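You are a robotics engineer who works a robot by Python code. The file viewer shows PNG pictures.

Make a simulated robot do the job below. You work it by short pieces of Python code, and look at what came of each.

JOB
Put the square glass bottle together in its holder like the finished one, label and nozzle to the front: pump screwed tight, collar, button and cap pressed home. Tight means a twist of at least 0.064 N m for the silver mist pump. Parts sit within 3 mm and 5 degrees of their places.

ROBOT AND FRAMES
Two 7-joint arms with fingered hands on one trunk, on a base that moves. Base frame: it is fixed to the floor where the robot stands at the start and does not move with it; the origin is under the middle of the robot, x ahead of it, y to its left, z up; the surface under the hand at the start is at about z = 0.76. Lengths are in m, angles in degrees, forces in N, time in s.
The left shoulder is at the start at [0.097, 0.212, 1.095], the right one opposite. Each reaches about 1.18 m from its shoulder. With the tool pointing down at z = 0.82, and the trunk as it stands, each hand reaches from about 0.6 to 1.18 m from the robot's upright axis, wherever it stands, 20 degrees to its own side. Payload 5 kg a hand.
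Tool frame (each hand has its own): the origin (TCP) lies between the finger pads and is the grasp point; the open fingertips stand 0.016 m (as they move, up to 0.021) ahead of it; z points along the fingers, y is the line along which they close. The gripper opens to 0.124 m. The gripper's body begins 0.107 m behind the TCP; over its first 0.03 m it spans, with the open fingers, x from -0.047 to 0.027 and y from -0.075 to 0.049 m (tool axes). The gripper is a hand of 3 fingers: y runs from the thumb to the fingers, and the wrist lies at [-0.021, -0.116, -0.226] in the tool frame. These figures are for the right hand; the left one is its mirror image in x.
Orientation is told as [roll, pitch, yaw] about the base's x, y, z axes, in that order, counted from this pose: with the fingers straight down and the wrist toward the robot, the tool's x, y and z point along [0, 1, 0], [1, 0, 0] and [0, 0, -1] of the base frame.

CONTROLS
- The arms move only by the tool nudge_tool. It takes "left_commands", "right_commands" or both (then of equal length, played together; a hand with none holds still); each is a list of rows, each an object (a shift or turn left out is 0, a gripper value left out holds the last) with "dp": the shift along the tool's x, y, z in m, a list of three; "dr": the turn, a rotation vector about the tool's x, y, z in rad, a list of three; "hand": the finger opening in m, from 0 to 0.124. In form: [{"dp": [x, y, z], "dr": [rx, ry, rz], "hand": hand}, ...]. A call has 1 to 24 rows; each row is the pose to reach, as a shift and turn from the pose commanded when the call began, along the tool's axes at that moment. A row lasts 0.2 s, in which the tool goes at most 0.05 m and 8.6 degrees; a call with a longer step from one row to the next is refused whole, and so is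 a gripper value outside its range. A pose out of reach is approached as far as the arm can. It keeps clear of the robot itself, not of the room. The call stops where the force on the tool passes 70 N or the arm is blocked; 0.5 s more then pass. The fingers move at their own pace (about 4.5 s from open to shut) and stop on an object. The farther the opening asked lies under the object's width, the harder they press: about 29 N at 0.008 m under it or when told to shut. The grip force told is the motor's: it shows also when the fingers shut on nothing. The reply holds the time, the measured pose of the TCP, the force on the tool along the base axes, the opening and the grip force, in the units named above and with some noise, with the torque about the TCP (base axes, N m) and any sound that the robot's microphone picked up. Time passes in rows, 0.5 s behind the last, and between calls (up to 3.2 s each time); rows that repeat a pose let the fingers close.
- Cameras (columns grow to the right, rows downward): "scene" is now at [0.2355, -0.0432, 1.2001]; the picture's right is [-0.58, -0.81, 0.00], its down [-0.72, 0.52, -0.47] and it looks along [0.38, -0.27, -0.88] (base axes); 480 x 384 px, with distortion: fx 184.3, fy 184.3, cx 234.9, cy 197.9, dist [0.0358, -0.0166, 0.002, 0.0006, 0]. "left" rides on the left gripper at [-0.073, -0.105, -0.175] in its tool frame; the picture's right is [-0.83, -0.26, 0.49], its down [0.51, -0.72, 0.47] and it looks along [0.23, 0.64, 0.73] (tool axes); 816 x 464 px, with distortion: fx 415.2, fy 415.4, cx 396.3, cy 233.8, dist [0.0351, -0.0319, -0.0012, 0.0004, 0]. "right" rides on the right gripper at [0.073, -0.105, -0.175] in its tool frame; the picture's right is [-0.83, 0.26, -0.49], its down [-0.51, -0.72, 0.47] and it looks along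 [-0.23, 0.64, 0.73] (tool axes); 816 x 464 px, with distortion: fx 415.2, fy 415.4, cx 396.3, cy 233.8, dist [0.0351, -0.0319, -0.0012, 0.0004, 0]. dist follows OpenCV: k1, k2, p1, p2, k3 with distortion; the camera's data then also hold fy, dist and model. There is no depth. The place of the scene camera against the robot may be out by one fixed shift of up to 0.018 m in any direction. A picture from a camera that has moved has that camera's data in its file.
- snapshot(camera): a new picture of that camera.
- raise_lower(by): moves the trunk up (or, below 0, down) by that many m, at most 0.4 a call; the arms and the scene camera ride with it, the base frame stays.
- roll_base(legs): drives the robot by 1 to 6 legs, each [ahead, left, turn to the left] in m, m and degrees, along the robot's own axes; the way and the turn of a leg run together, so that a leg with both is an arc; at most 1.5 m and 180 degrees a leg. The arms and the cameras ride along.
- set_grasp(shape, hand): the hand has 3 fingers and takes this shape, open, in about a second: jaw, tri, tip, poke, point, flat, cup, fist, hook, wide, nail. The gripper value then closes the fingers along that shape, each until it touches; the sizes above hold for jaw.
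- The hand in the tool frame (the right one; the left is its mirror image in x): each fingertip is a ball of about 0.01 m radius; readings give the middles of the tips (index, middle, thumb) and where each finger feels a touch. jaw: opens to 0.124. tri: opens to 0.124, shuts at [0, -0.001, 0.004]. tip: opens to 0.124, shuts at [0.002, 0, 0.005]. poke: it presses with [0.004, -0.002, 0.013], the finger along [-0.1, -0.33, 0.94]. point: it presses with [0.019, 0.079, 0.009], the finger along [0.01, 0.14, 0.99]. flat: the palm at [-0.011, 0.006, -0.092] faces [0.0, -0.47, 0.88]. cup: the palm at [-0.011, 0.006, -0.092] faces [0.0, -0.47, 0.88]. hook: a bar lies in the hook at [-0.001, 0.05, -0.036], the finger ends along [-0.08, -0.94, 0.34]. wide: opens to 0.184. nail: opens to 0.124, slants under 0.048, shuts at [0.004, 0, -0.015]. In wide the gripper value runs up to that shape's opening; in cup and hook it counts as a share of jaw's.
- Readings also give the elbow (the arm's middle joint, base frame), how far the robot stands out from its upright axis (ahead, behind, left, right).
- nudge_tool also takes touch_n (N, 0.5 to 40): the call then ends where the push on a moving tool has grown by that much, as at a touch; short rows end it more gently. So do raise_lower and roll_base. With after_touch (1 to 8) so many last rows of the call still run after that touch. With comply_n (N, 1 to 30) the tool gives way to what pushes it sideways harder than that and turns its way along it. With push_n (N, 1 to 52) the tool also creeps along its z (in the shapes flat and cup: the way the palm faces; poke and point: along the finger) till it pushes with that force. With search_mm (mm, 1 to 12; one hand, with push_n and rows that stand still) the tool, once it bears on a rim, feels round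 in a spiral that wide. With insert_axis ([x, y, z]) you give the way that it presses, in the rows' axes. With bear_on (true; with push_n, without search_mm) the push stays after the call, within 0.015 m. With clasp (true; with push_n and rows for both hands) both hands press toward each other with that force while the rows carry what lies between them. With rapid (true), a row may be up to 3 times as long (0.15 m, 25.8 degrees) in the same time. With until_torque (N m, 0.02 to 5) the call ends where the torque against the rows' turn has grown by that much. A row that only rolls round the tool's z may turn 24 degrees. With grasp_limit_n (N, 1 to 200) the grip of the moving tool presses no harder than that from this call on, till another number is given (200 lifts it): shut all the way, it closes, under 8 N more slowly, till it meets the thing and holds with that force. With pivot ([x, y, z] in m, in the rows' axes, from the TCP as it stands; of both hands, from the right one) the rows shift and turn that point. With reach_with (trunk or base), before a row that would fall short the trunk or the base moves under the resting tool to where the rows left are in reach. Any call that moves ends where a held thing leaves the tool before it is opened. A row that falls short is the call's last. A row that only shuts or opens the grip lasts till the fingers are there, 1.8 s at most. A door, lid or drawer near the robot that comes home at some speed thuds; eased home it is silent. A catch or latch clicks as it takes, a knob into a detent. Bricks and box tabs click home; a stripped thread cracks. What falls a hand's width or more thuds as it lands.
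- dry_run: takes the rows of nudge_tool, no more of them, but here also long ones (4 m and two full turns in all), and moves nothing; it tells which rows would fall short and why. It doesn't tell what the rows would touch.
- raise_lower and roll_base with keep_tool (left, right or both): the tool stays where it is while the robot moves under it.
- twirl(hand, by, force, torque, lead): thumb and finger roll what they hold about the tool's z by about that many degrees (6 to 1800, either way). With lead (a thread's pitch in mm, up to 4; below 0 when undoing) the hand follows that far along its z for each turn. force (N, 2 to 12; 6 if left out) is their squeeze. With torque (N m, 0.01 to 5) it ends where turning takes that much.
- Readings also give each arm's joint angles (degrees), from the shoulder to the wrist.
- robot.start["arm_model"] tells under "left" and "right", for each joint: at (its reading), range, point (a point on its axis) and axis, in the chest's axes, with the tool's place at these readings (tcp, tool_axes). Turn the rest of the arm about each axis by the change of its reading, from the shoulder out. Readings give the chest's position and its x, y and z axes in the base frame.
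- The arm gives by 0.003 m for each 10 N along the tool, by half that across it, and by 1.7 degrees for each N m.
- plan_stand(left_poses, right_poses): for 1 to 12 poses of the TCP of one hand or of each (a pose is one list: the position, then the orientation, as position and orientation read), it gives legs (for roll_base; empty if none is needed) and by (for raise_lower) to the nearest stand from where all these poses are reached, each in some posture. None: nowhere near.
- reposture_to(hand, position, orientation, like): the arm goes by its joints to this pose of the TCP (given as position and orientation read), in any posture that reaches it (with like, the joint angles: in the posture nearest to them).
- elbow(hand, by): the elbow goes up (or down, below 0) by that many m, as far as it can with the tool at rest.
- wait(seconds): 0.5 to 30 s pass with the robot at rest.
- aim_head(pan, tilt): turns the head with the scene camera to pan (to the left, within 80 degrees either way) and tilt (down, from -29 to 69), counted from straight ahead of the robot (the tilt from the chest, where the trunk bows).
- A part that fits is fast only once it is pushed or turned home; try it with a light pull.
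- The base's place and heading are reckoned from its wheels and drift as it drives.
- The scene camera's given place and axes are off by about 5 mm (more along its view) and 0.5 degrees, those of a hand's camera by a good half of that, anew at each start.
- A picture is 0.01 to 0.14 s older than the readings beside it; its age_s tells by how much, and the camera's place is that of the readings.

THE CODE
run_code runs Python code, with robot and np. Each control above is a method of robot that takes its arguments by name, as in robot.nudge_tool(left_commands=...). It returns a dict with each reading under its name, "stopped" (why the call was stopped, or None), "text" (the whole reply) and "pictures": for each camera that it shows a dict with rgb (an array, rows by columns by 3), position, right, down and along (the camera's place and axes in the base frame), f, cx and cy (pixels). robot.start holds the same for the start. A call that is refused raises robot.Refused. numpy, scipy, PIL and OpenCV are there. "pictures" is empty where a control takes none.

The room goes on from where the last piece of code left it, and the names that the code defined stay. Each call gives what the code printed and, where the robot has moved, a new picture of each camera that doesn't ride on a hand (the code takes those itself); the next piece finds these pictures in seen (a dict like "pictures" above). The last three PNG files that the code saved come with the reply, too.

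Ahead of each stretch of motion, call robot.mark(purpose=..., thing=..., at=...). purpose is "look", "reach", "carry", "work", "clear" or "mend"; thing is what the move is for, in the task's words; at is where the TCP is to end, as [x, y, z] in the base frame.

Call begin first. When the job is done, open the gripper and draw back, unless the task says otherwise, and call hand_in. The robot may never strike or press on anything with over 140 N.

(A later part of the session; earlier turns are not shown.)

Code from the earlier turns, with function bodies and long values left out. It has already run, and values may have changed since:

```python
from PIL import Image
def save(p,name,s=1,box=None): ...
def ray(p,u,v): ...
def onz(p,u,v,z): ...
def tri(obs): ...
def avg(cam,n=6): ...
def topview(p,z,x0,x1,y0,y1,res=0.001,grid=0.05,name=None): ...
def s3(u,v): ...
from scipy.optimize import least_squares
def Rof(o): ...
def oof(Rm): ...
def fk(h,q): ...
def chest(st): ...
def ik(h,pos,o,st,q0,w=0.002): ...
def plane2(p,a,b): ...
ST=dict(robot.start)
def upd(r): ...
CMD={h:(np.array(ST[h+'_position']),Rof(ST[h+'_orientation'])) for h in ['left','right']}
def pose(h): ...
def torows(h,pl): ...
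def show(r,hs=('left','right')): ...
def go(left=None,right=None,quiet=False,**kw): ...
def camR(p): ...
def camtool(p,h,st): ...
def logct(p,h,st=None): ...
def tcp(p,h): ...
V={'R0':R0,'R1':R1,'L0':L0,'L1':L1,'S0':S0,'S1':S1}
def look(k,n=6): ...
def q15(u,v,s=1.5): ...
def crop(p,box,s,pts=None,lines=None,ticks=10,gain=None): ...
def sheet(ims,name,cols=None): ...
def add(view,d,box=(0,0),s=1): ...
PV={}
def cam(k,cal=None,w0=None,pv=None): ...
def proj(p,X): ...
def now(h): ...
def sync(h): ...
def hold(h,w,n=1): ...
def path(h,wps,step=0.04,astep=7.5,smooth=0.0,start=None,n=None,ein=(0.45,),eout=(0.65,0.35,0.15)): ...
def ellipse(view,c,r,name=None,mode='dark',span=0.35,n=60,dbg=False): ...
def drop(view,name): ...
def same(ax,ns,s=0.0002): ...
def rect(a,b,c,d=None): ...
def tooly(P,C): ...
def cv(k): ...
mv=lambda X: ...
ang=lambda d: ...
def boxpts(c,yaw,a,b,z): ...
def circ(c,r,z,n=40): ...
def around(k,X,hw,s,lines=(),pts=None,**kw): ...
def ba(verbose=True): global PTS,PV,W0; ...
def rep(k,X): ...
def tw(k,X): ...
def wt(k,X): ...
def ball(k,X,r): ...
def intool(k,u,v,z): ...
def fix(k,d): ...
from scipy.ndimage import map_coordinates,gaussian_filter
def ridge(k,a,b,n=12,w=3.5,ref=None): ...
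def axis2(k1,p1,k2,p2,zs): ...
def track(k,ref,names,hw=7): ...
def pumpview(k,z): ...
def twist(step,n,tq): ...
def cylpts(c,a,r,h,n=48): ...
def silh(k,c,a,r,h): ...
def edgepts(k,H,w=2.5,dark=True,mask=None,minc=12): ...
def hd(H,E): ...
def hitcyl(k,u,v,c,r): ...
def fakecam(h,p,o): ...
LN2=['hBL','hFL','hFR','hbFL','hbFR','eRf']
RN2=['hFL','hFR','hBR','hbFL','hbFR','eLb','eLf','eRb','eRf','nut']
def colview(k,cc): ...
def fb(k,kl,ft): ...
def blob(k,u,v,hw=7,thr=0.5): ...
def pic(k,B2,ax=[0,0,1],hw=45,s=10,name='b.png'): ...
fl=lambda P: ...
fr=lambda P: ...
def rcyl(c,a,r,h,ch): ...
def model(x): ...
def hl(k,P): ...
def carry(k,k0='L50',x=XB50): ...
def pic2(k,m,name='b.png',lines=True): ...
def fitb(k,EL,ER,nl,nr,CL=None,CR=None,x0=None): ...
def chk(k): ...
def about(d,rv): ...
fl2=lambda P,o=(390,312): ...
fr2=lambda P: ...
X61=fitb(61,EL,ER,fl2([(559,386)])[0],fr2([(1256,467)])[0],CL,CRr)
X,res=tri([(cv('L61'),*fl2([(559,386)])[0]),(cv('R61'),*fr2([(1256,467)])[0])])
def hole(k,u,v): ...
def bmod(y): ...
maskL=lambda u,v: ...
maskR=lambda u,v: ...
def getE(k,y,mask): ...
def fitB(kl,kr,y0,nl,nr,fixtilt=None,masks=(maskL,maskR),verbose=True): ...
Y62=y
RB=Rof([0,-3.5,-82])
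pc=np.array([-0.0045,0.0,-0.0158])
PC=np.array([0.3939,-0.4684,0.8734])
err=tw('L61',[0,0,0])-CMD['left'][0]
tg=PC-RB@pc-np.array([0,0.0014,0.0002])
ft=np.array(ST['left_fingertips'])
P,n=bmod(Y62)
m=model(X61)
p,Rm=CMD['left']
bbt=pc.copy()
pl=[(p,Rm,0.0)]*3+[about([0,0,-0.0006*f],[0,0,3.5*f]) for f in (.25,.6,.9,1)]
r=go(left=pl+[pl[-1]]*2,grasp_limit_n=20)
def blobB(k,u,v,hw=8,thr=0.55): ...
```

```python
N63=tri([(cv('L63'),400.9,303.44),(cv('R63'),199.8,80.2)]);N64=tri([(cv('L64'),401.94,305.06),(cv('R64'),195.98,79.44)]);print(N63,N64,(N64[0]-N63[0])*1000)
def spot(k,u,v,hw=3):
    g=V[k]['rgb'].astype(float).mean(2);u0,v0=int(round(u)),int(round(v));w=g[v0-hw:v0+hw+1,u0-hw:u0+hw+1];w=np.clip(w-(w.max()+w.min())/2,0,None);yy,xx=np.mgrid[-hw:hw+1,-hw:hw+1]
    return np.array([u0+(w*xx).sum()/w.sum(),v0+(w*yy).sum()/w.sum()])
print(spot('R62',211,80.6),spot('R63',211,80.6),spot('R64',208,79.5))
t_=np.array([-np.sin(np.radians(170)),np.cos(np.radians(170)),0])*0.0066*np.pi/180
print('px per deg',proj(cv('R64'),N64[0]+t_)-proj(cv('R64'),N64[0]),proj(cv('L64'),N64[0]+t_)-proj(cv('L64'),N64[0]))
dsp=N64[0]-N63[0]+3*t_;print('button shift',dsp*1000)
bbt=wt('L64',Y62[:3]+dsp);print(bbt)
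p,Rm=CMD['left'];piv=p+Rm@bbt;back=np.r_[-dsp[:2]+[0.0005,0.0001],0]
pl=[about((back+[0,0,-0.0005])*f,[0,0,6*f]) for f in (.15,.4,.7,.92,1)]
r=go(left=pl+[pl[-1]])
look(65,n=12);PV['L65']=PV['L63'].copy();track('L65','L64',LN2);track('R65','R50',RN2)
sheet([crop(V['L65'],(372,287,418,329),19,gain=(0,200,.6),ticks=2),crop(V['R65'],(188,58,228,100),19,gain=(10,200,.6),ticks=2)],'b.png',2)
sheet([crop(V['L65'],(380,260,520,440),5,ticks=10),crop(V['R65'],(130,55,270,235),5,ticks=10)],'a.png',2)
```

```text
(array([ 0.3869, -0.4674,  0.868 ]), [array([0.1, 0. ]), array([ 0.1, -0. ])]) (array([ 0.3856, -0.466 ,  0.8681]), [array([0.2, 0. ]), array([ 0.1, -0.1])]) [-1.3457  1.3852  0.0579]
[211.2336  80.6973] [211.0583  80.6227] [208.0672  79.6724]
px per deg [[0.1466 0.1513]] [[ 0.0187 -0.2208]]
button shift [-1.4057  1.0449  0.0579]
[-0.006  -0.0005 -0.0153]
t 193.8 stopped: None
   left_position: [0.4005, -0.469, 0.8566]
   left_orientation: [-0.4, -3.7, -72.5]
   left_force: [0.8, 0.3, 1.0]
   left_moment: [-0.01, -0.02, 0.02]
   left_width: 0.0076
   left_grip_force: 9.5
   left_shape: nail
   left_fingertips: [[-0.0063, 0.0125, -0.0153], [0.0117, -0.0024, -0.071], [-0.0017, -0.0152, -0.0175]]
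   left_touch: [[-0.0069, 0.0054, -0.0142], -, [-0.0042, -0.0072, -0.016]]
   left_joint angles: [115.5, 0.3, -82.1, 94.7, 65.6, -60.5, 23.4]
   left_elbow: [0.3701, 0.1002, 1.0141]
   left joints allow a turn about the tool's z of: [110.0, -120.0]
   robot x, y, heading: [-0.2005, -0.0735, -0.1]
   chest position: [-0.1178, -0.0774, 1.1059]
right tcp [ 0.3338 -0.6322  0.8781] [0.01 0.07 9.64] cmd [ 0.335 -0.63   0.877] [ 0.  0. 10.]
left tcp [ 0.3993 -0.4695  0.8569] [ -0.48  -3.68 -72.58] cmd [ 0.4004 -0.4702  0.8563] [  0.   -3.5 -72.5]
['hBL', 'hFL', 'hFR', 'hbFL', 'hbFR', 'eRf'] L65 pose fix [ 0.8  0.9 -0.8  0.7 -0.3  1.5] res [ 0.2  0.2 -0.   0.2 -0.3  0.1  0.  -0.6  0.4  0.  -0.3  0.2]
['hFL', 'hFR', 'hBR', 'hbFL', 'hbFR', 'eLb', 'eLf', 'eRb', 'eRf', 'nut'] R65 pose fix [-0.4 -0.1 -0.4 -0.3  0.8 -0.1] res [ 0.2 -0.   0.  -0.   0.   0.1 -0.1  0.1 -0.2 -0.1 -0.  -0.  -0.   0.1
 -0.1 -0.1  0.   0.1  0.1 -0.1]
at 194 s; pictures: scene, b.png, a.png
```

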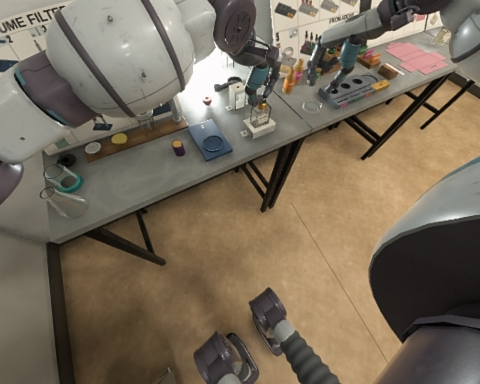

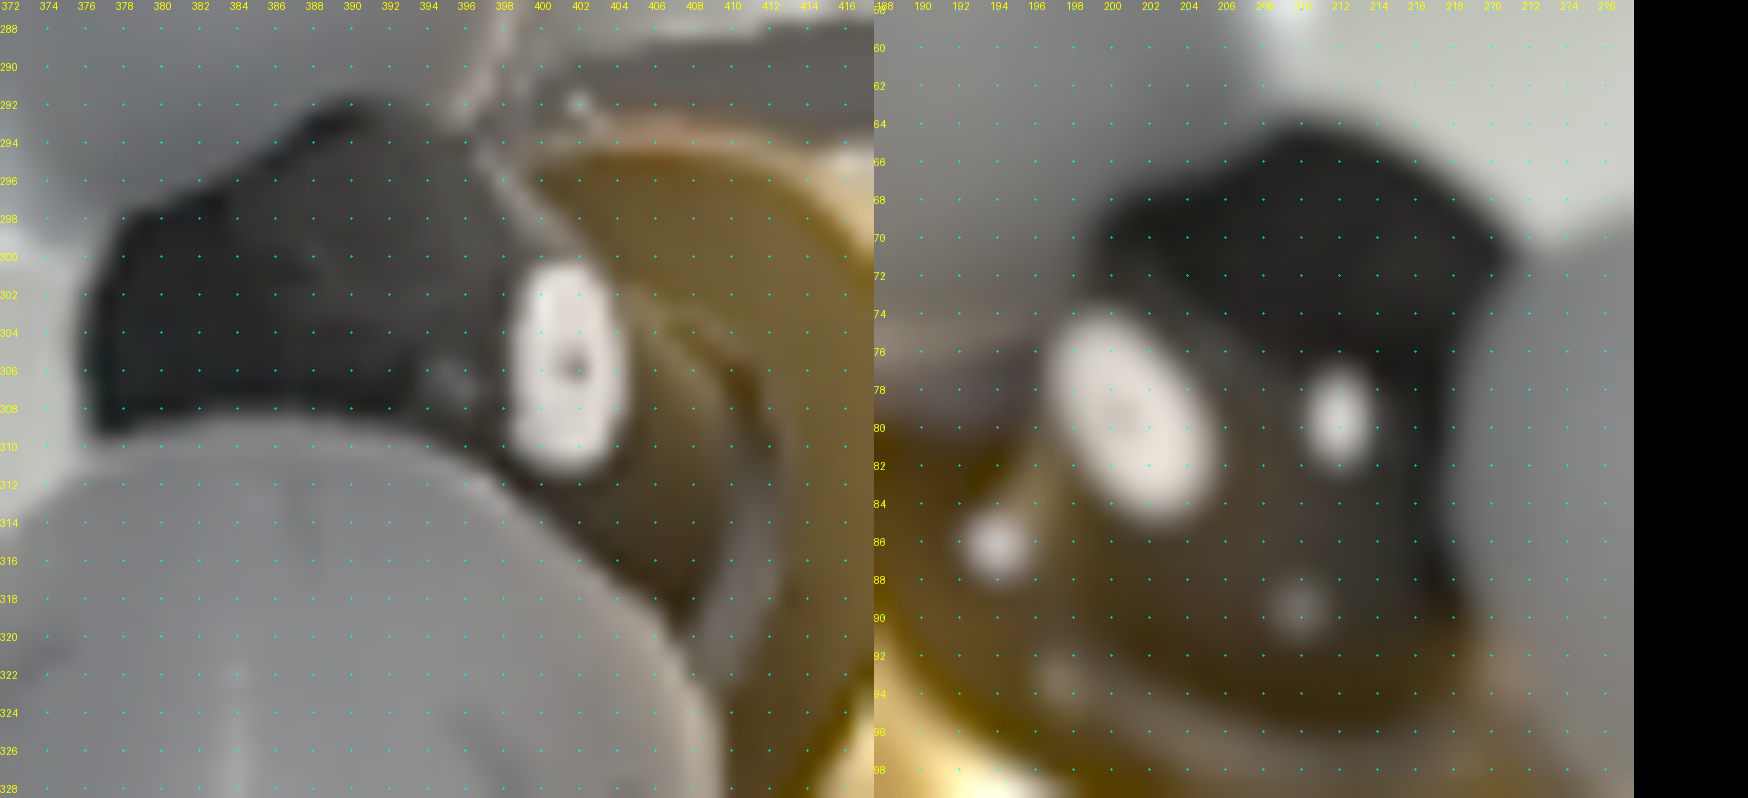

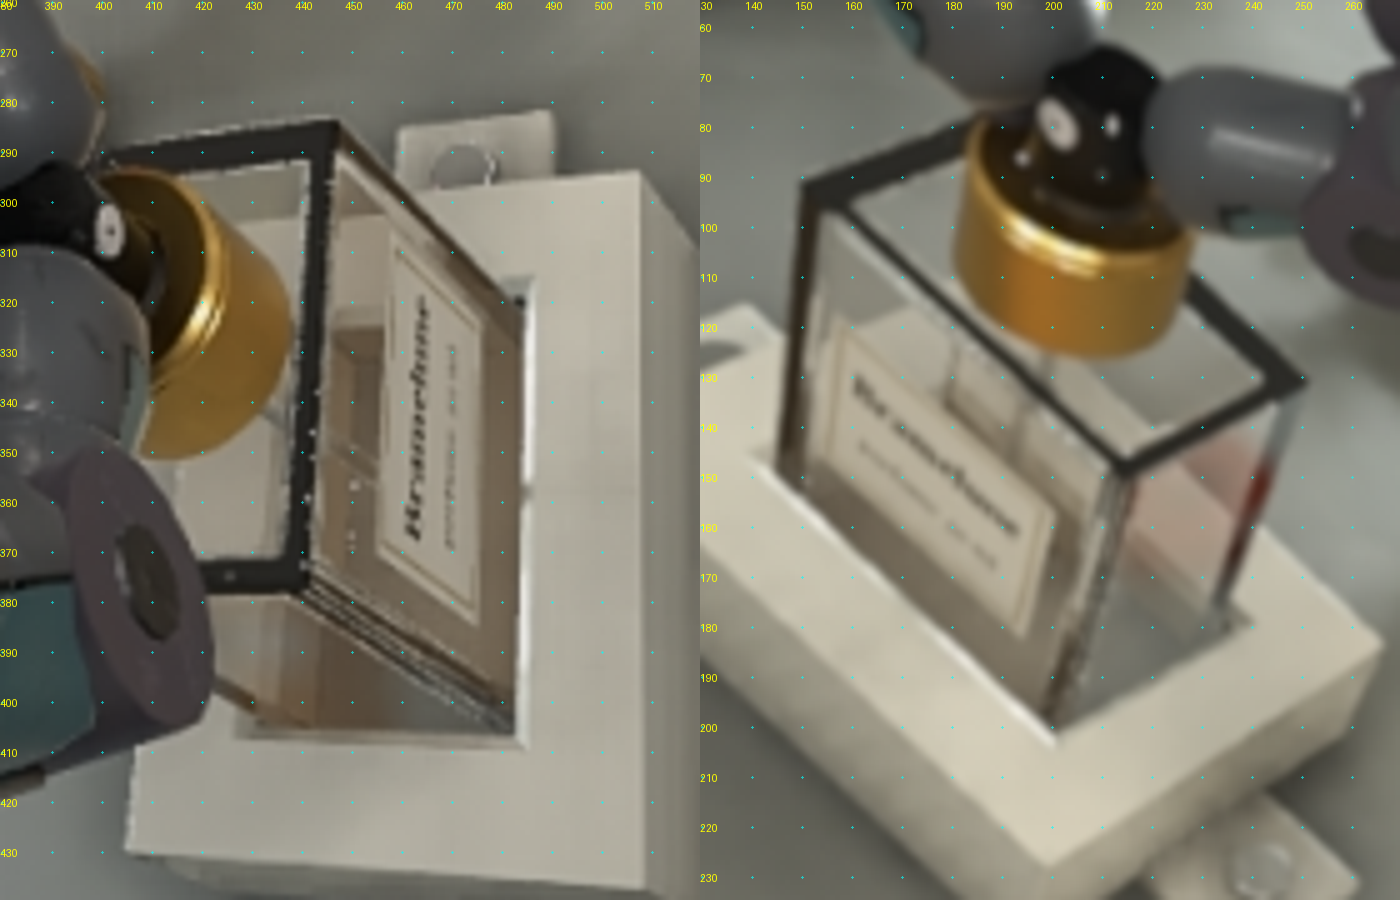

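```python
def lineedge(k,A,Bp,w=2.5,n=40,sign=0):
    im=gaussian_filter(V[k]['rgb'].astype(float).mean(2),.6);A=np.array(A,float);Bp=np.array(Bp,float);d=(Bp-A)/np.linalg.norm(Bp-A);nn=np.array([-d[1],d[0]]);out=[]
    ks=np.linspace(-w,w,int(20*w)+1)
    for t in np.linspace(0.08,.92,n):
        q=A+t*(Bp-A);Q=q+ks[:,None]*nn;g=np.gradient(map_coordinates(im,[Q[:,1],Q[:,0]],order=3));g=abs(g) if sign==0 else g*sign;out.append(Q[np.argmax(g)])
    return np.array(out)
def heading(k,A,Bp,z,**kw):
    Ep=lineedge(k,A,Bp,**kw);W=np.array([onz(cv(k),u,v,z) for u,v in Ep])
    s=least_squares(lambda x:(W[:,0]-x[0]-x[1]*(W[:,1]+.468))/.0001,[.38,.1],loss='cauchy');return round(180-np.degrees(np.arctan(s.x[1])),2),round(s.x[0],5)
def heads(k):
    FRt=np.array([0.3755,-0.4917,0.8383]);FLt=np.array([0.3816,-0.4414,0.8383]);o=[]
    for c in 'LR':
        kk=c+str(k);a,b=proj(cv(kk),np.array([PTS['hFR'],PTS['hFL']]));hh=heading(kk,a,b,0.7853)
        a,b=proj(cv(kk),np.array([FRt,FLt]));bh=heading(kk,a,b,0.8383,sign=-1,w=3.5)
        a,b=proj(cv(kk),np.array([FRt,FLt])+[0.003,0,0]);bh2=heading(kk,a,b,0.8383,sign=1,w=3.5)
        o.append((c,'holder',hh[0],'bottle',bh,bh2))
    return o
for k in (57,61,63,64,65): print(k,*heads(k))
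print(hole('R65',200.4,79.4),spot('R65',212,79.5),hole('L65',401.6,305.9))
```

```text
57 ('L', 'holder', np.float64(172.8), 'bottle', (np.float64(173.42), np.float64(0.37837)), (np.float64(173.76), np.float64(0.38141))) ('R', 'holder', np.float64(172.77), 'bottle', (np.float64(173.55), np.float64(0.37895)), (np.float64(173.5), np.float64(0.38085)))
61 ('L', 'holder', np.float64(174.53), 'bottle', (np.float64(172.63), np.float64(0.37824)), (np.float64(172.59), np.float64(0.38126))) ('R', 'holder', np.float64(172.8), 'bottle', (np.float64(172.21), np.float64(0.37877)), (np.float64(172.53), np.float64(0.38074)))
63 ('L', 'holder', np.float64(172.68), 'bottle', (np.float64(172.28), np.float64(0.37829)), (np.float64(172.4), np.float64(0.38115))) ('R', 'holder', np.float64(172.81), 'bottle', (np.float64(172.21), np.float64(0.37879)), (np.float64(172.37), np.float64(0.38074)))
64 ('L', 'holder', np.float64(172.83), 'bottle', (np.float64(172.4), np.float64(0.37727)), (np.float64(172.31), np.float64(0.38012))) ('R', 'holder', np.float64(172.79), 'bottle', (np.float64(172.6), np.float64(0.37777)), (np.float64(172.69), np.float64(0.3798)))
65 ('L', 'holder', np.float64(172.83), 'bottle', (np.float64(173.88), np.float64(0.37902)), (np.float64(174.12), np.float64(0.38167))) ('R', 'holder', np.float64(172.82), 'bottle', (np.float64(173.75), np.float64(0.3794)), (np.float64(173.77), np.float64(0.38127)))
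(array([200.64,  79.44]), array([200.22,  79.48])) [211.9813  79.5973] (array([401.8 , 305.88]), array([401.8 , 305.88]))
at 194 s; pictures: none, as the robot has not moved
```

```python
for k in (50,52,53,54,55,56,58,59,60): print(k,[(h[2],h[4][0],h[5][0]) for h in heads(k)].__repr__().replace('np.float64',''))
p,Rm=CMD['left'];piv=p+Rm@bbt
pl=[about(np.array([-0.0004,-0.0002,-0.0003])*f,[0,0,6*f]) for f in (.15,.4,.7,.92,1)]
r=go(left=pl+[pl[-1]]*2)
look(66,n=12);PV['L66']=PV['L65'].copy();track('L66','L65',LN2);track('R66','R50',RN2)
print([(h[2],h[4][0],h[5][0]) for h in heads(66)].__repr__().replace('np.float64',''))
sheet([crop(V['L66'],(372,287,418,329),19,gain=(0,200,.6),ticks=2),crop(V['R66'],(188,58,228,100),19,gain=(10,200,.6),ticks=2)],'b.png',2)
```

```text
50 [((172.78), (173.86), (173.71)), ((172.83), (173.78), (174.02))]
52 [((172.87), (173.4), (173.52)), ((172.84), (173.59), (173.77))]
53 [((172.78), (173.63), (173.74)), ((172.82), (173.67), (173.78))]
54 [((172.83), (173.69), (173.65)), ((172.87), (173.62), (173.81))]
55 [((172.78), (173.57), (173.67)), ((172.81), (173.61), (173.65))]
56 [((172.74), (173.58), (173.57)), ((172.83), (173.6), (173.69))]
58 [((172.78), (170.89), (170.82)), ((172.8), (170.65), (170.67))]
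59 [((172.7), (171.36), (171.24)), ((172.81), (171.31), (171.49))]
60 [((172.79), (171.83), (171.98)), ((172.8), (171.95), (172.16))]
t 195.6 stopped: None
   left_position: [0.4006, -0.4687, 0.8566]
   left_orientation: [-0.3, -3.9, -66.4]
   left_force: [1.0, 1.1, 1.6]
   left_mean force: [0.04, 1.0, 1.65]
   left_moment: [-0.01, 0.0, 0.03]
   left_width: 0.0075
   left_grip_force: 12.5
   left_shape: nail
   left_fingertips: [[-0.0063, 0.0125, -0.0153], [0.0117, -0.0024, -0.071], [-0.0017, -0.0152, -0.0175]]
   left_touch: [[-0.0065, 0.0042, -0.0146], -, [-0.0048, -0.0066, -0.0153]]
   left_joint angles: [115.4, 0.1, -82.4, 96.4, 60.1, -62.7, 32.0]
   left_elbow: [0.3675, 0.0992, 1.0135]
   left joints allow a turn about the tool's z of: [120.0, -110.0]
   robot x, y, heading: [-0.2004, -0.0735, -0.1]
   chest position: [-0.1177, -0.0774, 1.1059]
right tcp [ 0.3338 -0.6323  0.8781] [0.01 0.07 9.64] cmd [ 0.335 -0.63   0.877] [ 0.  0. 10.]
left tcp [ 0.4013 -0.4699  0.856 ] [ -0.21  -3.91 -66.41] cmd [ 0.3999 -0.4697  0.856 ] [ -0.   -3.5 -66.5]
['hBL', 'hFL', 'hFR', 'hbFR', 'eRf'] L66 pose fix [-0.6  1.5  0.   0.8  1.1  0. ] res [ 0.1  0.4 -0.3  0.1 -0.1  0.2  0.2 -0.9  0.4  0. ]
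['hFL', 'hFR', 'hBR', 'hbFL', 'hbFR', 'eLb', 'eLf', 'eRb', 'eRf', 'nut'] R66 pose fix [-0.3 -0.  -0.5 -0.4  0.7  0. ] res [ 0.1 -0.  -0.  -0.1 -0.1  0.   0.   0.2 -0.1  0.   0.  -0.  -0.   0.1
 -0.  -0.1 -0.1  0.1  0.1 -0. ]
[((172.79), (174.39), (174.13)), ((172.82), (174.29), (174.53))]
at 196 s; pictures: scene, b.png
```

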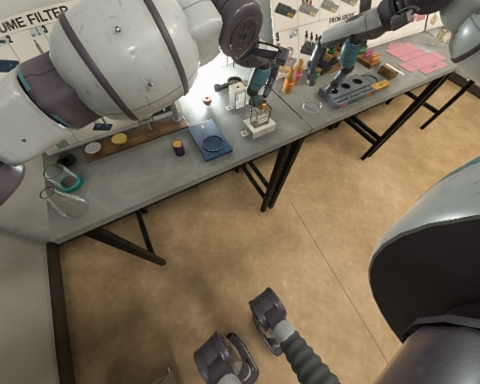

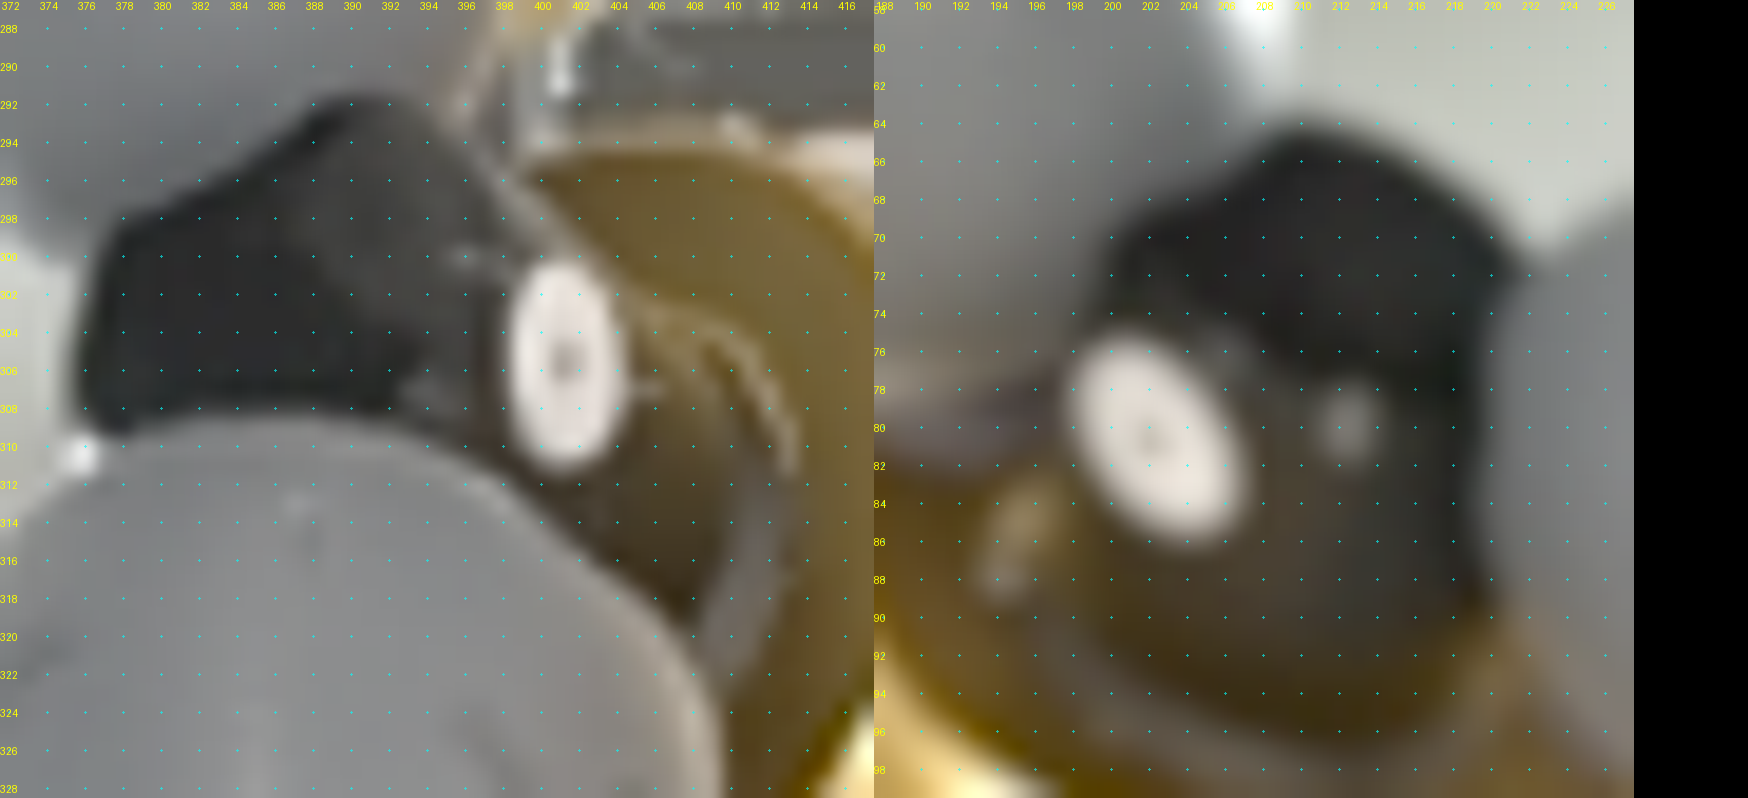

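```python
print(hole('R66',202.2,80.6),spot('R66',212.5,79.9),hole('L66',401.3,305.6),blobB('R66',202.2,80.6,thr=.7),blobB('R65',200.6,79.4,thr=.7))
p,Rm=CMD['left'];piv=p+Rm@bbt
pl=[about(np.array([-0.0002,0.0002,0])*f,[0,0,-6*f]) for f in (.15,.4,.7,.92,1)]
r=go(left=pl+[pl[-1]]*2)
look(67,n=12);PV['L67']=PV['L65'].copy();track('L67','L65',LN2);track('R67','R50',RN2)
print([(h[2],h[4][0],h[5][0]) for h in heads(67)].__repr__().replace('np.float64',''))
sheet([crop(V['L67'],(372,287,418,329),19,gain=(0,200,.6),ticks=2),crop(V['R67'],(188,58,228,100),19,gain=(10,200,.6),ticks=2)],'b.png',2)
```

```text
(array([202.12,  80.74]), array([202.04,  80.74])) [212.4029  79.9697] (array([401.18, 305.68]), array([401.2 , 305.68])) (array([202.43,  80.66]), array([2.92, 4.94]), np.float64(0.591), np.float64(55.8)) (array([201.14,  79.48]), array([2.74, 4.9 ]), np.float64(0.559), np.float64(59.4))
t 197.2 stopped: None
   left_position: [0.4001, -0.469, 0.8563]
   left_orientation: [0.0, -3.9, -72.6]
   left_force: [0.5, 0.2, 2.6]
   left_mean force: [0.6, -0.63, 2.59]
   left_moment: [-0.01, 0.02, 0.04]
   left_width: 0.0072
   left_grip_force: 20.3
   left_shape: nail
   left_fingertips: [[-0.0063, 0.0125, -0.0153], [0.0117, -0.0024, -0.071], [-0.0039, -0.0155, -0.0176]]
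   left_touch: [[-0.0063, 0.0055, -0.0145], -, [-0.005, -0.0075, -0.0151]]
   left_joint angles: [115.8, 0.4, -82.5, 95.0, 65.2, -60.0, 23.9]
   left_elbow: [0.372, 0.1019, 1.0181]
   left joints allow a turn about the tool's z of: [110.0, -120.0]
   robot x, y, heading: [-0.2004, -0.0735, -0.1]
   chest position: [-0.1177, -0.0775, 1.1057]
right tcp [ 0.3338 -0.6323  0.8781] [0.02 0.07 9.64] cmd [ 0.335 -0.63   0.877] [ 0.  0. 10.]
left tcp [ 0.3996 -0.4689  0.8557] [ -0.11  -3.81 -72.55] cmd [ 0.3998 -0.4702  0.856 ] [  0.   -3.5 -72.5]
['hBL', 'hFL', 'hFR', 'hbFL', 'hbFR', 'eRf'] L67 pose fix [ 0.3  0.5  0.1  0.3 -0.2  0.4] res [ 0.   0.  -0.1  0.1 -0.   0.   0.2  0.  -0.2 -0.   0.1 -0. ]
['hFL', 'hFR', 'hBR', 'hbFL', 'hbFR', 'eLb', 'eLf', 'eRb', 'eRf', 'nut'] R67 pose fix [-0.3 -0.1 -0.5 -0.4  0.7 -0. ] res [ 0.1 -0.  -0.  -0.1 -0.   0.   0.   0.1 -0.1  0.  -0.  -0.   0.   0.1
 -0.1 -0.1 -0.1  0.1  0.1 -0.1]
[((172.63), (173.64), (173.65)), ((172.85), (173.6), (173.87))]
at 197 s; pictures: scene, b.png
```

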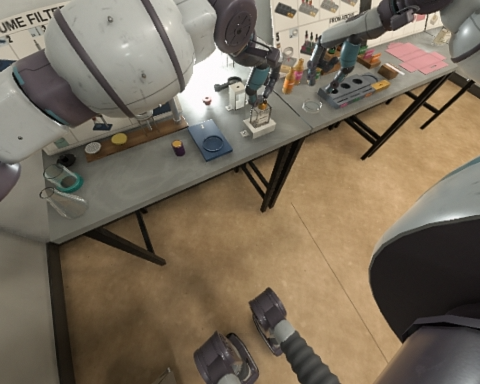

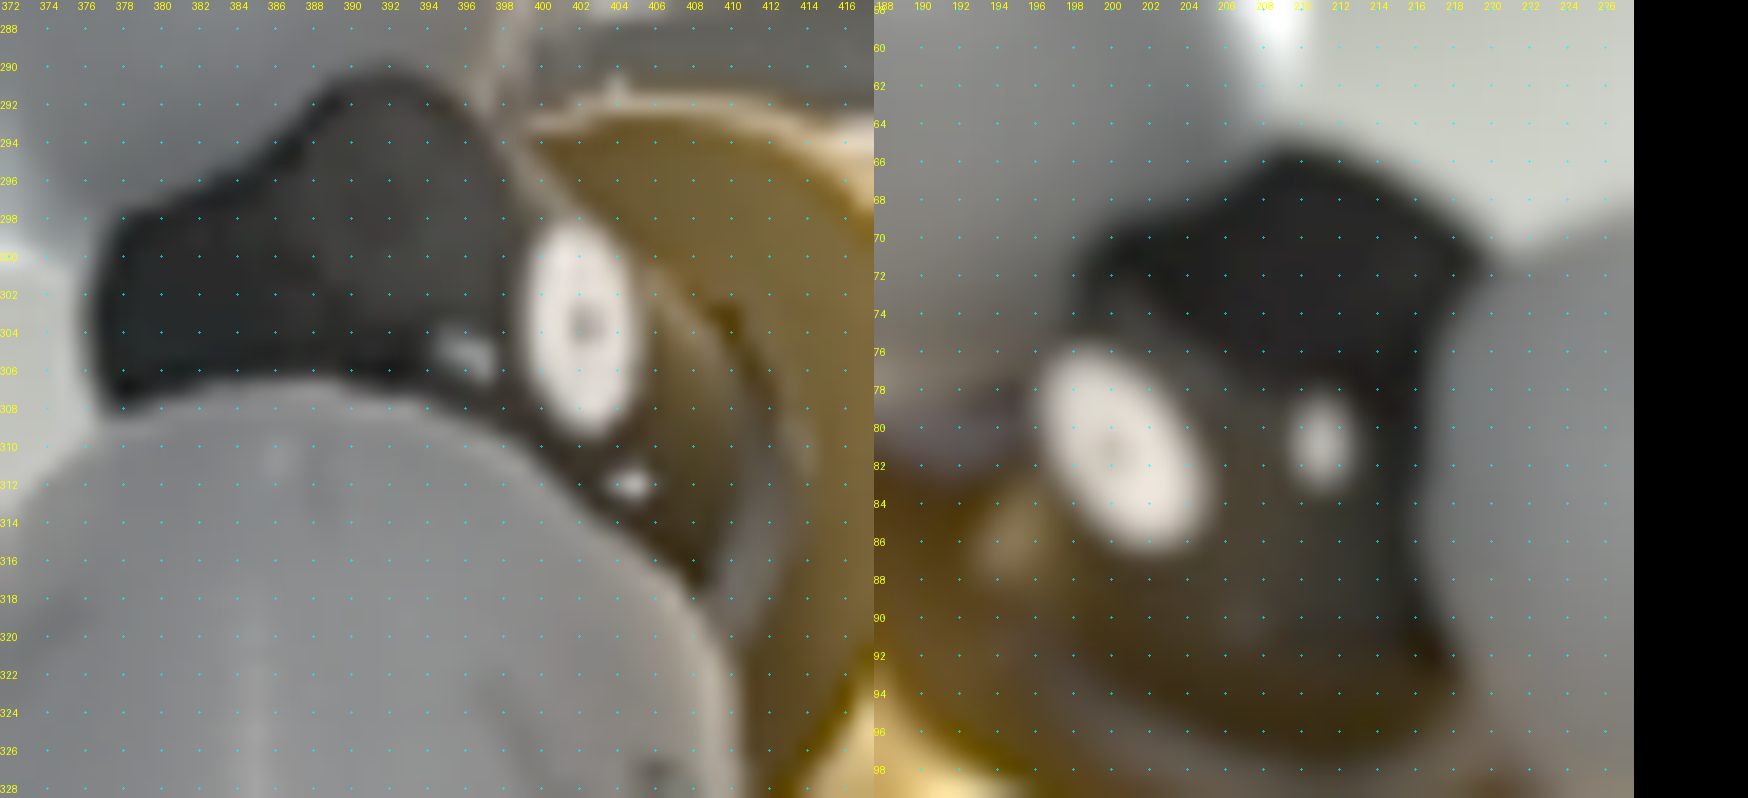

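```python
print(hole('R67',200.2,81.2),spot('R67',211,80.7),hole('L67',402.3,303.7))
p,Rm=CMD['left'];P67=p.copy();RB=Rm.copy()
ax=[float(v) for v in Rm.T@np.array([0,0,-1.])]
r=go(left=[(p,Rm,None)]*8,push_n=20,insert_axis=ax);print('heard',r.get('heard'))
look(68,n=12);PV['L68']=PV['L67'].copy();track('L68','L67',LN2);track('R68','R50',RN2)
ft=np.array(ST['left_fingertips']);print('tips',tw('L68',ft[0]),tw('L68',ft[2]))
print([(h[2],h[4][0],h[5][0]) for h in heads(68)].__repr__().replace('np.float64',''))
sheet([crop(V['L68'],(368,283,418,329),18,gain=(0,200,.6),ticks=2),crop(V['R68'],(184,60,232,106),18,gain=(10,200,.6),ticks=2)],'b.png',2)
```

```text
(array([200.1 ,  81.18]), array([199.96,  81.28])) [211.0665  80.9259] (array([402.22, 303.72]), array([402.24, 303.74]))
t 199.0 stopped: None
   left_position: [0.4017, -0.469, 0.8519]
   left_orientation: [-0.2, -4.2, -72.6]
   left_force: [2.4, -0.7, 19.9]
   left_mean force: [2.45, -0.08, 15.32]
   left_moment: [-0.01, 0.12, 0.03]
   left_width: 0.0089
   left_grip_force: 19.9
   left_shape: nail
   left_fingertips: [[-0.0069, 0.0112, -0.0157], [0.0117, -0.0024, -0.071], [-0.0031, -0.0154, -0.0176]]
   left_touch: [[-0.0054, 0.0062, -0.0127], -, [-0.0061, -0.0067, -0.0124]]
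   left_joint angles: [115.3, 0.5, -82.6, 94.9, 64.8, -59.7, 23.6]
   left_elbow: [0.3721, 0.1037, 1.0113]
   left joints allow a turn about the tool's z of: [110.0, -120.0]
   robot x, y, heading: [-0.2004, -0.0735, -0.1]
   chest position: [-0.1174, -0.0768, 1.107]
   heard: snap
heard snap
right tcp [ 0.3323 -0.6321  0.878 ] [-0.07  0.08  9.59] cmd [ 0.335 -0.63   0.877] [ 0.  0. 10.]
left tcp [ 0.4004 -0.4692  0.853 ] [ -0.19  -4.12 -72.51] cmd [ 0.4017 -0.469   0.8519] [ -0.2  -4.2 -72.6]
['hBL', 'hFL', 'hFR', 'hbFL', 'hbFR', 'eRf'] L68 pose fix [ 0.1  0.7 -0.7  0.9  0.4 -0.6] res [ 0.4 -0.1 -0.3  0.2 -0.   0.1 -0.2  0.1 -0.1 -0.3  0.5  0. ]
['hFL', 'hFR', 'hBR', 'hbFL', 'hbFR', 'eLb', 'eLf', 'eRb', 'eRf', 'nut'] R68 pose fix [ 0.   0.3  0.4  0.2 -0.3  0.5] res [ 0.1  0.  -0.2 -0.3 -0.2 -0.3 -0.1 -0.1 -0.   0.3 -0.  -0.1  0.   0.1
 -0.1  0.1  0.7  0.1 -0.  -0. ]
tips [ 0.3969 -0.48    0.8687] [ 0.3925 -0.4534  0.8687]
[((173.23), (173.57), (173.54)), ((172.78), (173.52), (173.53))]
at 199 s; pictures: scene, b.png
```

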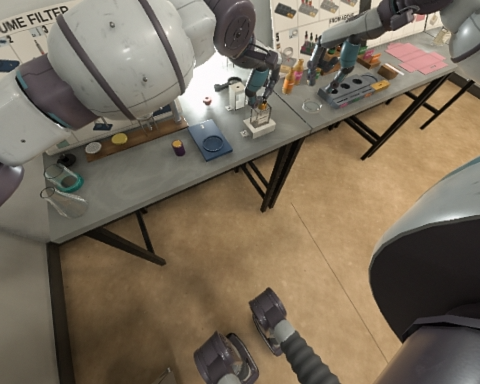

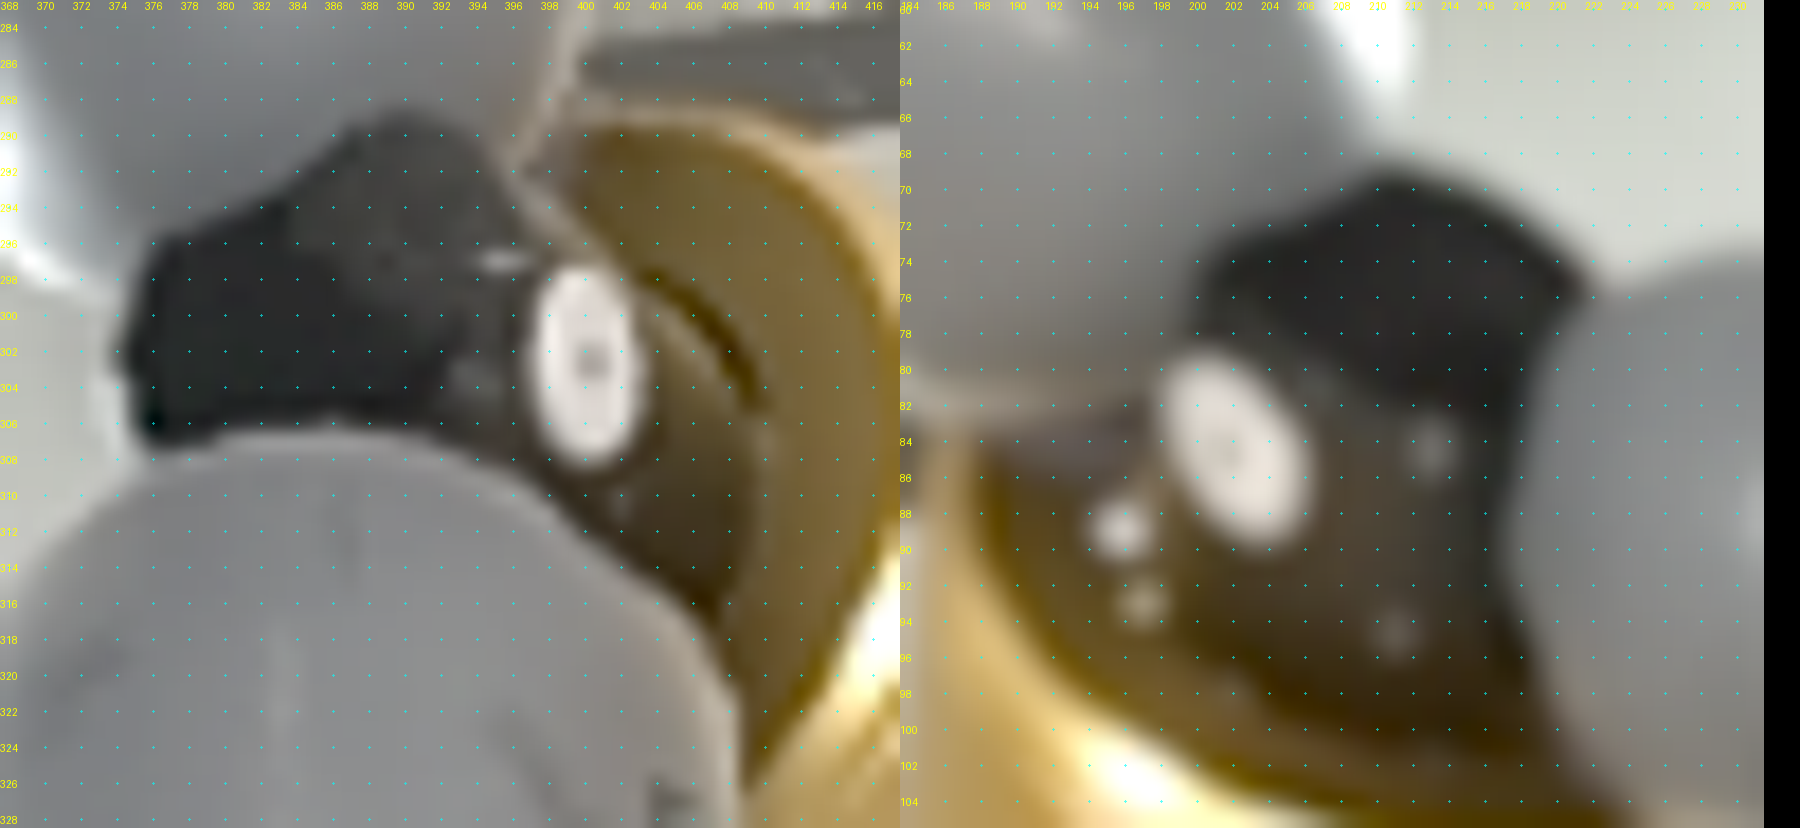

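```python
p,Rm=CMD['left']
r=go(left=[(p+[0,0,dz],Rm,None) for dz in (0.002,0.006,0.010,0.013,0.015,0.0163,0.0168,0.0168,0.0168,0.0168)]);print('heard',r.get('heard'))
sync('left')
look(69,n=12);PV['L69']=PV['L67'].copy();track('L69','L67',LN2);track('R69','R50',RN2)
print([(h[2],h[4][0],h[5][0]) for h in heads(69)].__repr__().replace('np.float64',''))
sheet([crop(V['L69'],(368,283,418,329),18,gain=(0,200,.6),ticks=2),crop(V['R69'],(184,60,232,106),18,gain=(10,200,.6),ticks=2)],'b.png',2)
sheet([crop(V['R67'],(130,55,270,235),5,ticks=10),crop(V['R69'],(130,55,270,235),5,ticks=10)],'a.png',2)
```

```text
t 201.1 stopped: None
   left_position: [0.401, -0.4679, 0.8586]
   left_orientation: [0.0, -3.8, -72.6]
   left_force: [0.1, 0.1, 0.6]
   left_mean force: [0.26, 0.46, 0.16]
   left_moment: [0.01, -0.01, 0.03]
   left_width: 0.0059
   left_grip_force: 9.0
   left_shape: nail
   left_fingertips: [[-0.0065, 0.0122, -0.014], [0.0117, -0.0024, -0.071], [-0.0023, -0.0153, -0.0172]]
   left_touch: [[-0.0073, 0.0046, -0.0153], -, [-0.0051, -0.0075, -0.0155]]
   left_joint angles: [115.7, 0.4, -82.1, 95.1, 65.1, -60.5, 23.7]
   left_elbow: [0.3713, 0.0983, 1.0161]
   left joints allow a turn about the tool's z of: [110.0, -120.0]
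   robot x, y, heading: [-0.2004, -0.0735, -0.1]
   chest position: [-0.1177, -0.0778, 1.1052]
heard None
right tcp [ 0.333  -0.6324  0.8774] [0.07 0.31 9.64] cmd [ 0.335 -0.63   0.877] [ 0.  0. 10.]
left tcp [ 0.3996 -0.4699  0.8583] [  0.01  -3.83 -72.63] cmd [ 0.3996 -0.4699  0.8583] [  0.01  -3.83 -72.63]
['hBL', 'hFL', 'hFR', 'hbFL', 'hbFR', 'eRf'] L69 pose fix [ 0.2  1.2 -0.2  0.5  0.4  0.9] res [ 0.5  0.2 -0.1  0.1 -0.5 -0.  -0.1  0.2 -0.3 -0.2  0.5 -0.2]
['hFL', 'hFR', 'hBR', 'hbFL', 'hbFR', 'eLb', 'eLf', 'eRb', 'eRf', 'nut'] R69 pose fix [ 0.5 -0.1  0.1 -0.4 -1.  -0.2] res [ 0.   0.1 -0.2 -0.  -0.2 -0.  -0.1  0.1  0.   0.   0.2 -0.   0.1 -0.1
  0.  -0.   0.1  0.   0.1 -0.2]
[((172.84), (173.65), (173.44)), ((172.83), (173.33), (173.4))]
at 201 s; pictures: scene, b.png, a.png
```

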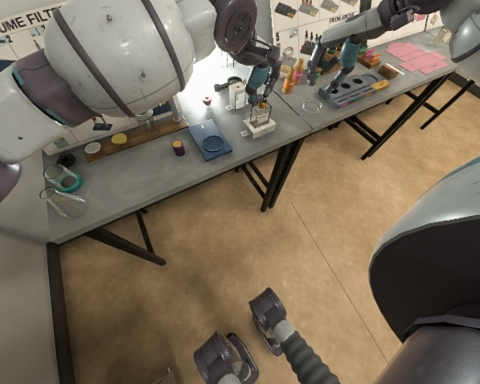

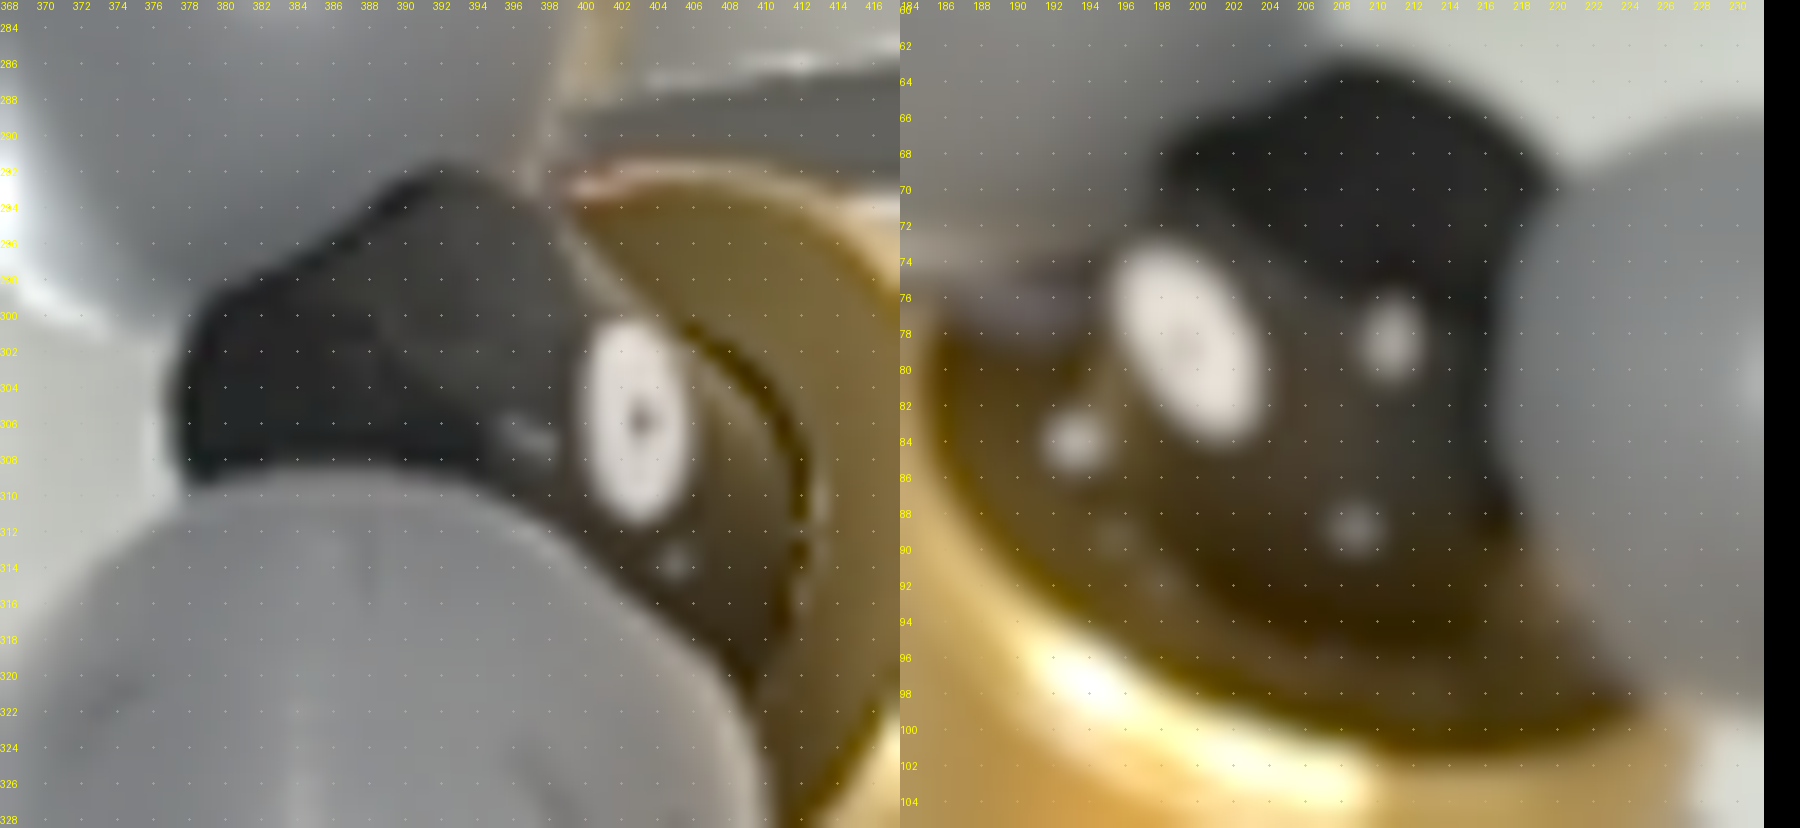

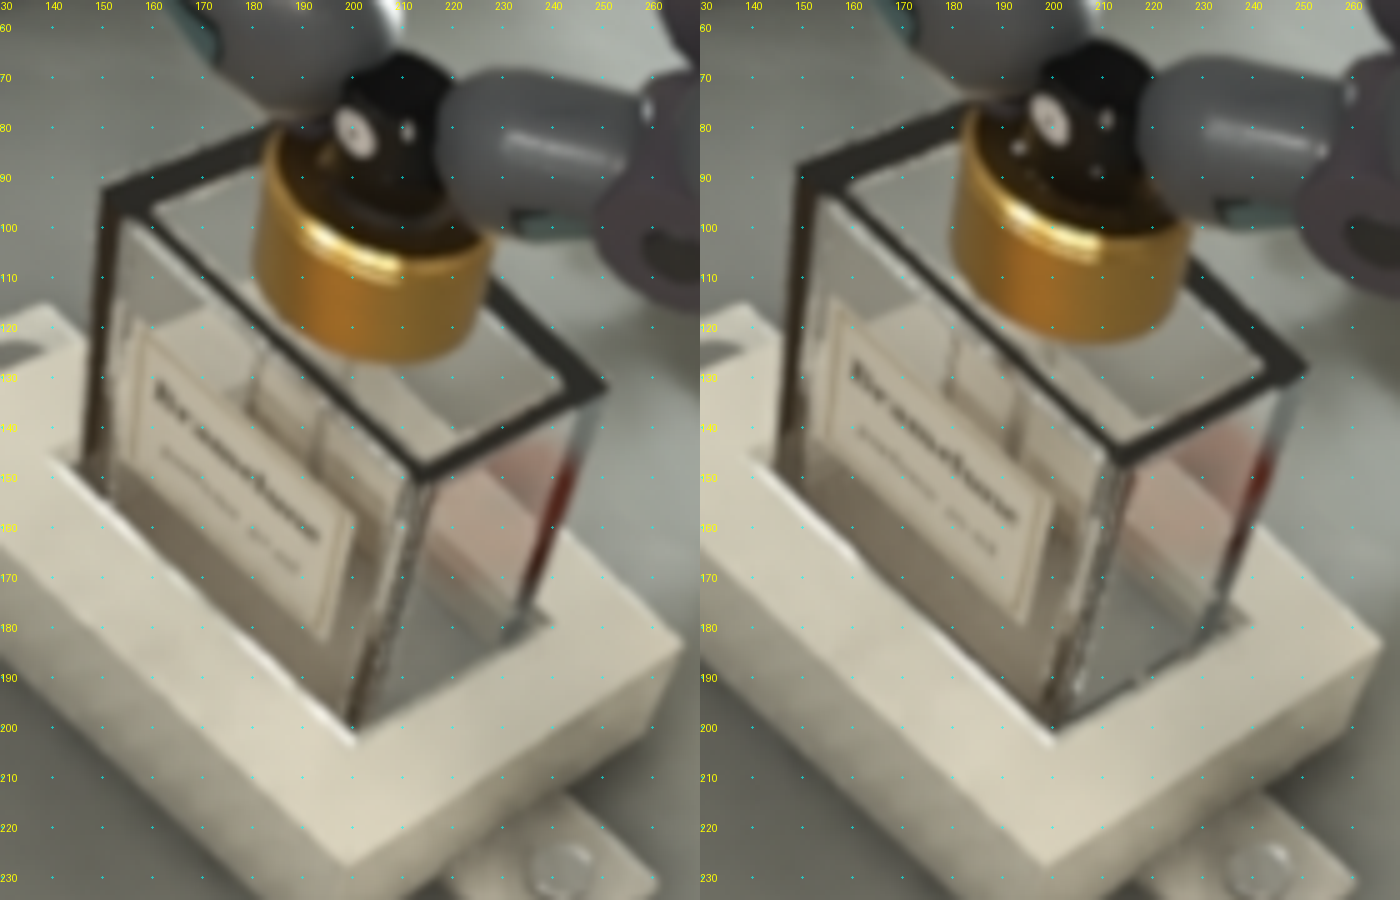

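```python
p,Rm=CMD['left']
r=go(left=[(p+[0,0,-dz],Rm,None) for dz in (0.001,0.0024,0.0034,0.004)],quiet=True);print(r['left_force'],r['left_grip_force'],r.get('heard'))
look(70,n=16);PV['L70']=PV['L67'].copy();track('L70','L67',LN2);track('R70','R50',RN2)
print([(h[2],h[4],h[5]) for h in heads(70)].__repr__().replace('np.float64',''))
sheet([crop(V['L70'],(365,285,440,360),12,gain=(0,200,0.55),ticks=5),crop(V['R70'],(172,52,247,127),12,gain=(20,200,0.6),ticks=5)],'a.png')
sheet([crop(V['L70'],(368,283,418,329),18,gain=(0,200,.6),ticks=2),crop(V['R70'],(184,60,232,106),18,gain=(10,200,.6),ticks=2)],'b.png',2)
```

```text
[0.5, 0.6, -0.1] 8.9 None
right tcp [ 0.3331 -0.6323  0.8775] [0.07 0.3  9.64] cmd [ 0.335 -0.63   0.877] [ 0.  0. 10.]
left tcp [ 0.3996 -0.4694  0.8561] [ -0.11  -3.79 -72.6 ] cmd [ 0.3996 -0.4699  0.8543] [  0.01  -3.83 -72.63]
['hBL', 'hFL', 'hFR', 'hbFL', 'hbFR', 'eRf'] L70 pose fix [ 0.4  0.7 -0.6  0.9 -0.2  0.6] res [ 0.1  0.   0.1 -0.  -0.1  0.  -0.1 -0.  -0.1  0.1  0.1  0.1]
['hFL', 'hFR', 'hBR', 'hbFL', 'hbFR', 'eLb', 'eLf', 'eRb', 'eRf', 'nut'] R70 pose fix [ 0.5 -0.2  0.1 -0.3 -0.9 -0.2] res [ 0.   0.1 -0.1  0.  -0.1  0.  -0.   0.  -0.   0.   0.1 -0.   0.  -0.
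  0.  -0.   0.1 -0.   0.  -0.2]
[((172.74), ((173.26), (0.37879)), ((173.33), (0.38148))), ((172.83), ((173.31), (0.37913)), ((173.33), (0.38106)))]
at 202 s; pictures: scene, a.png, b.png
```

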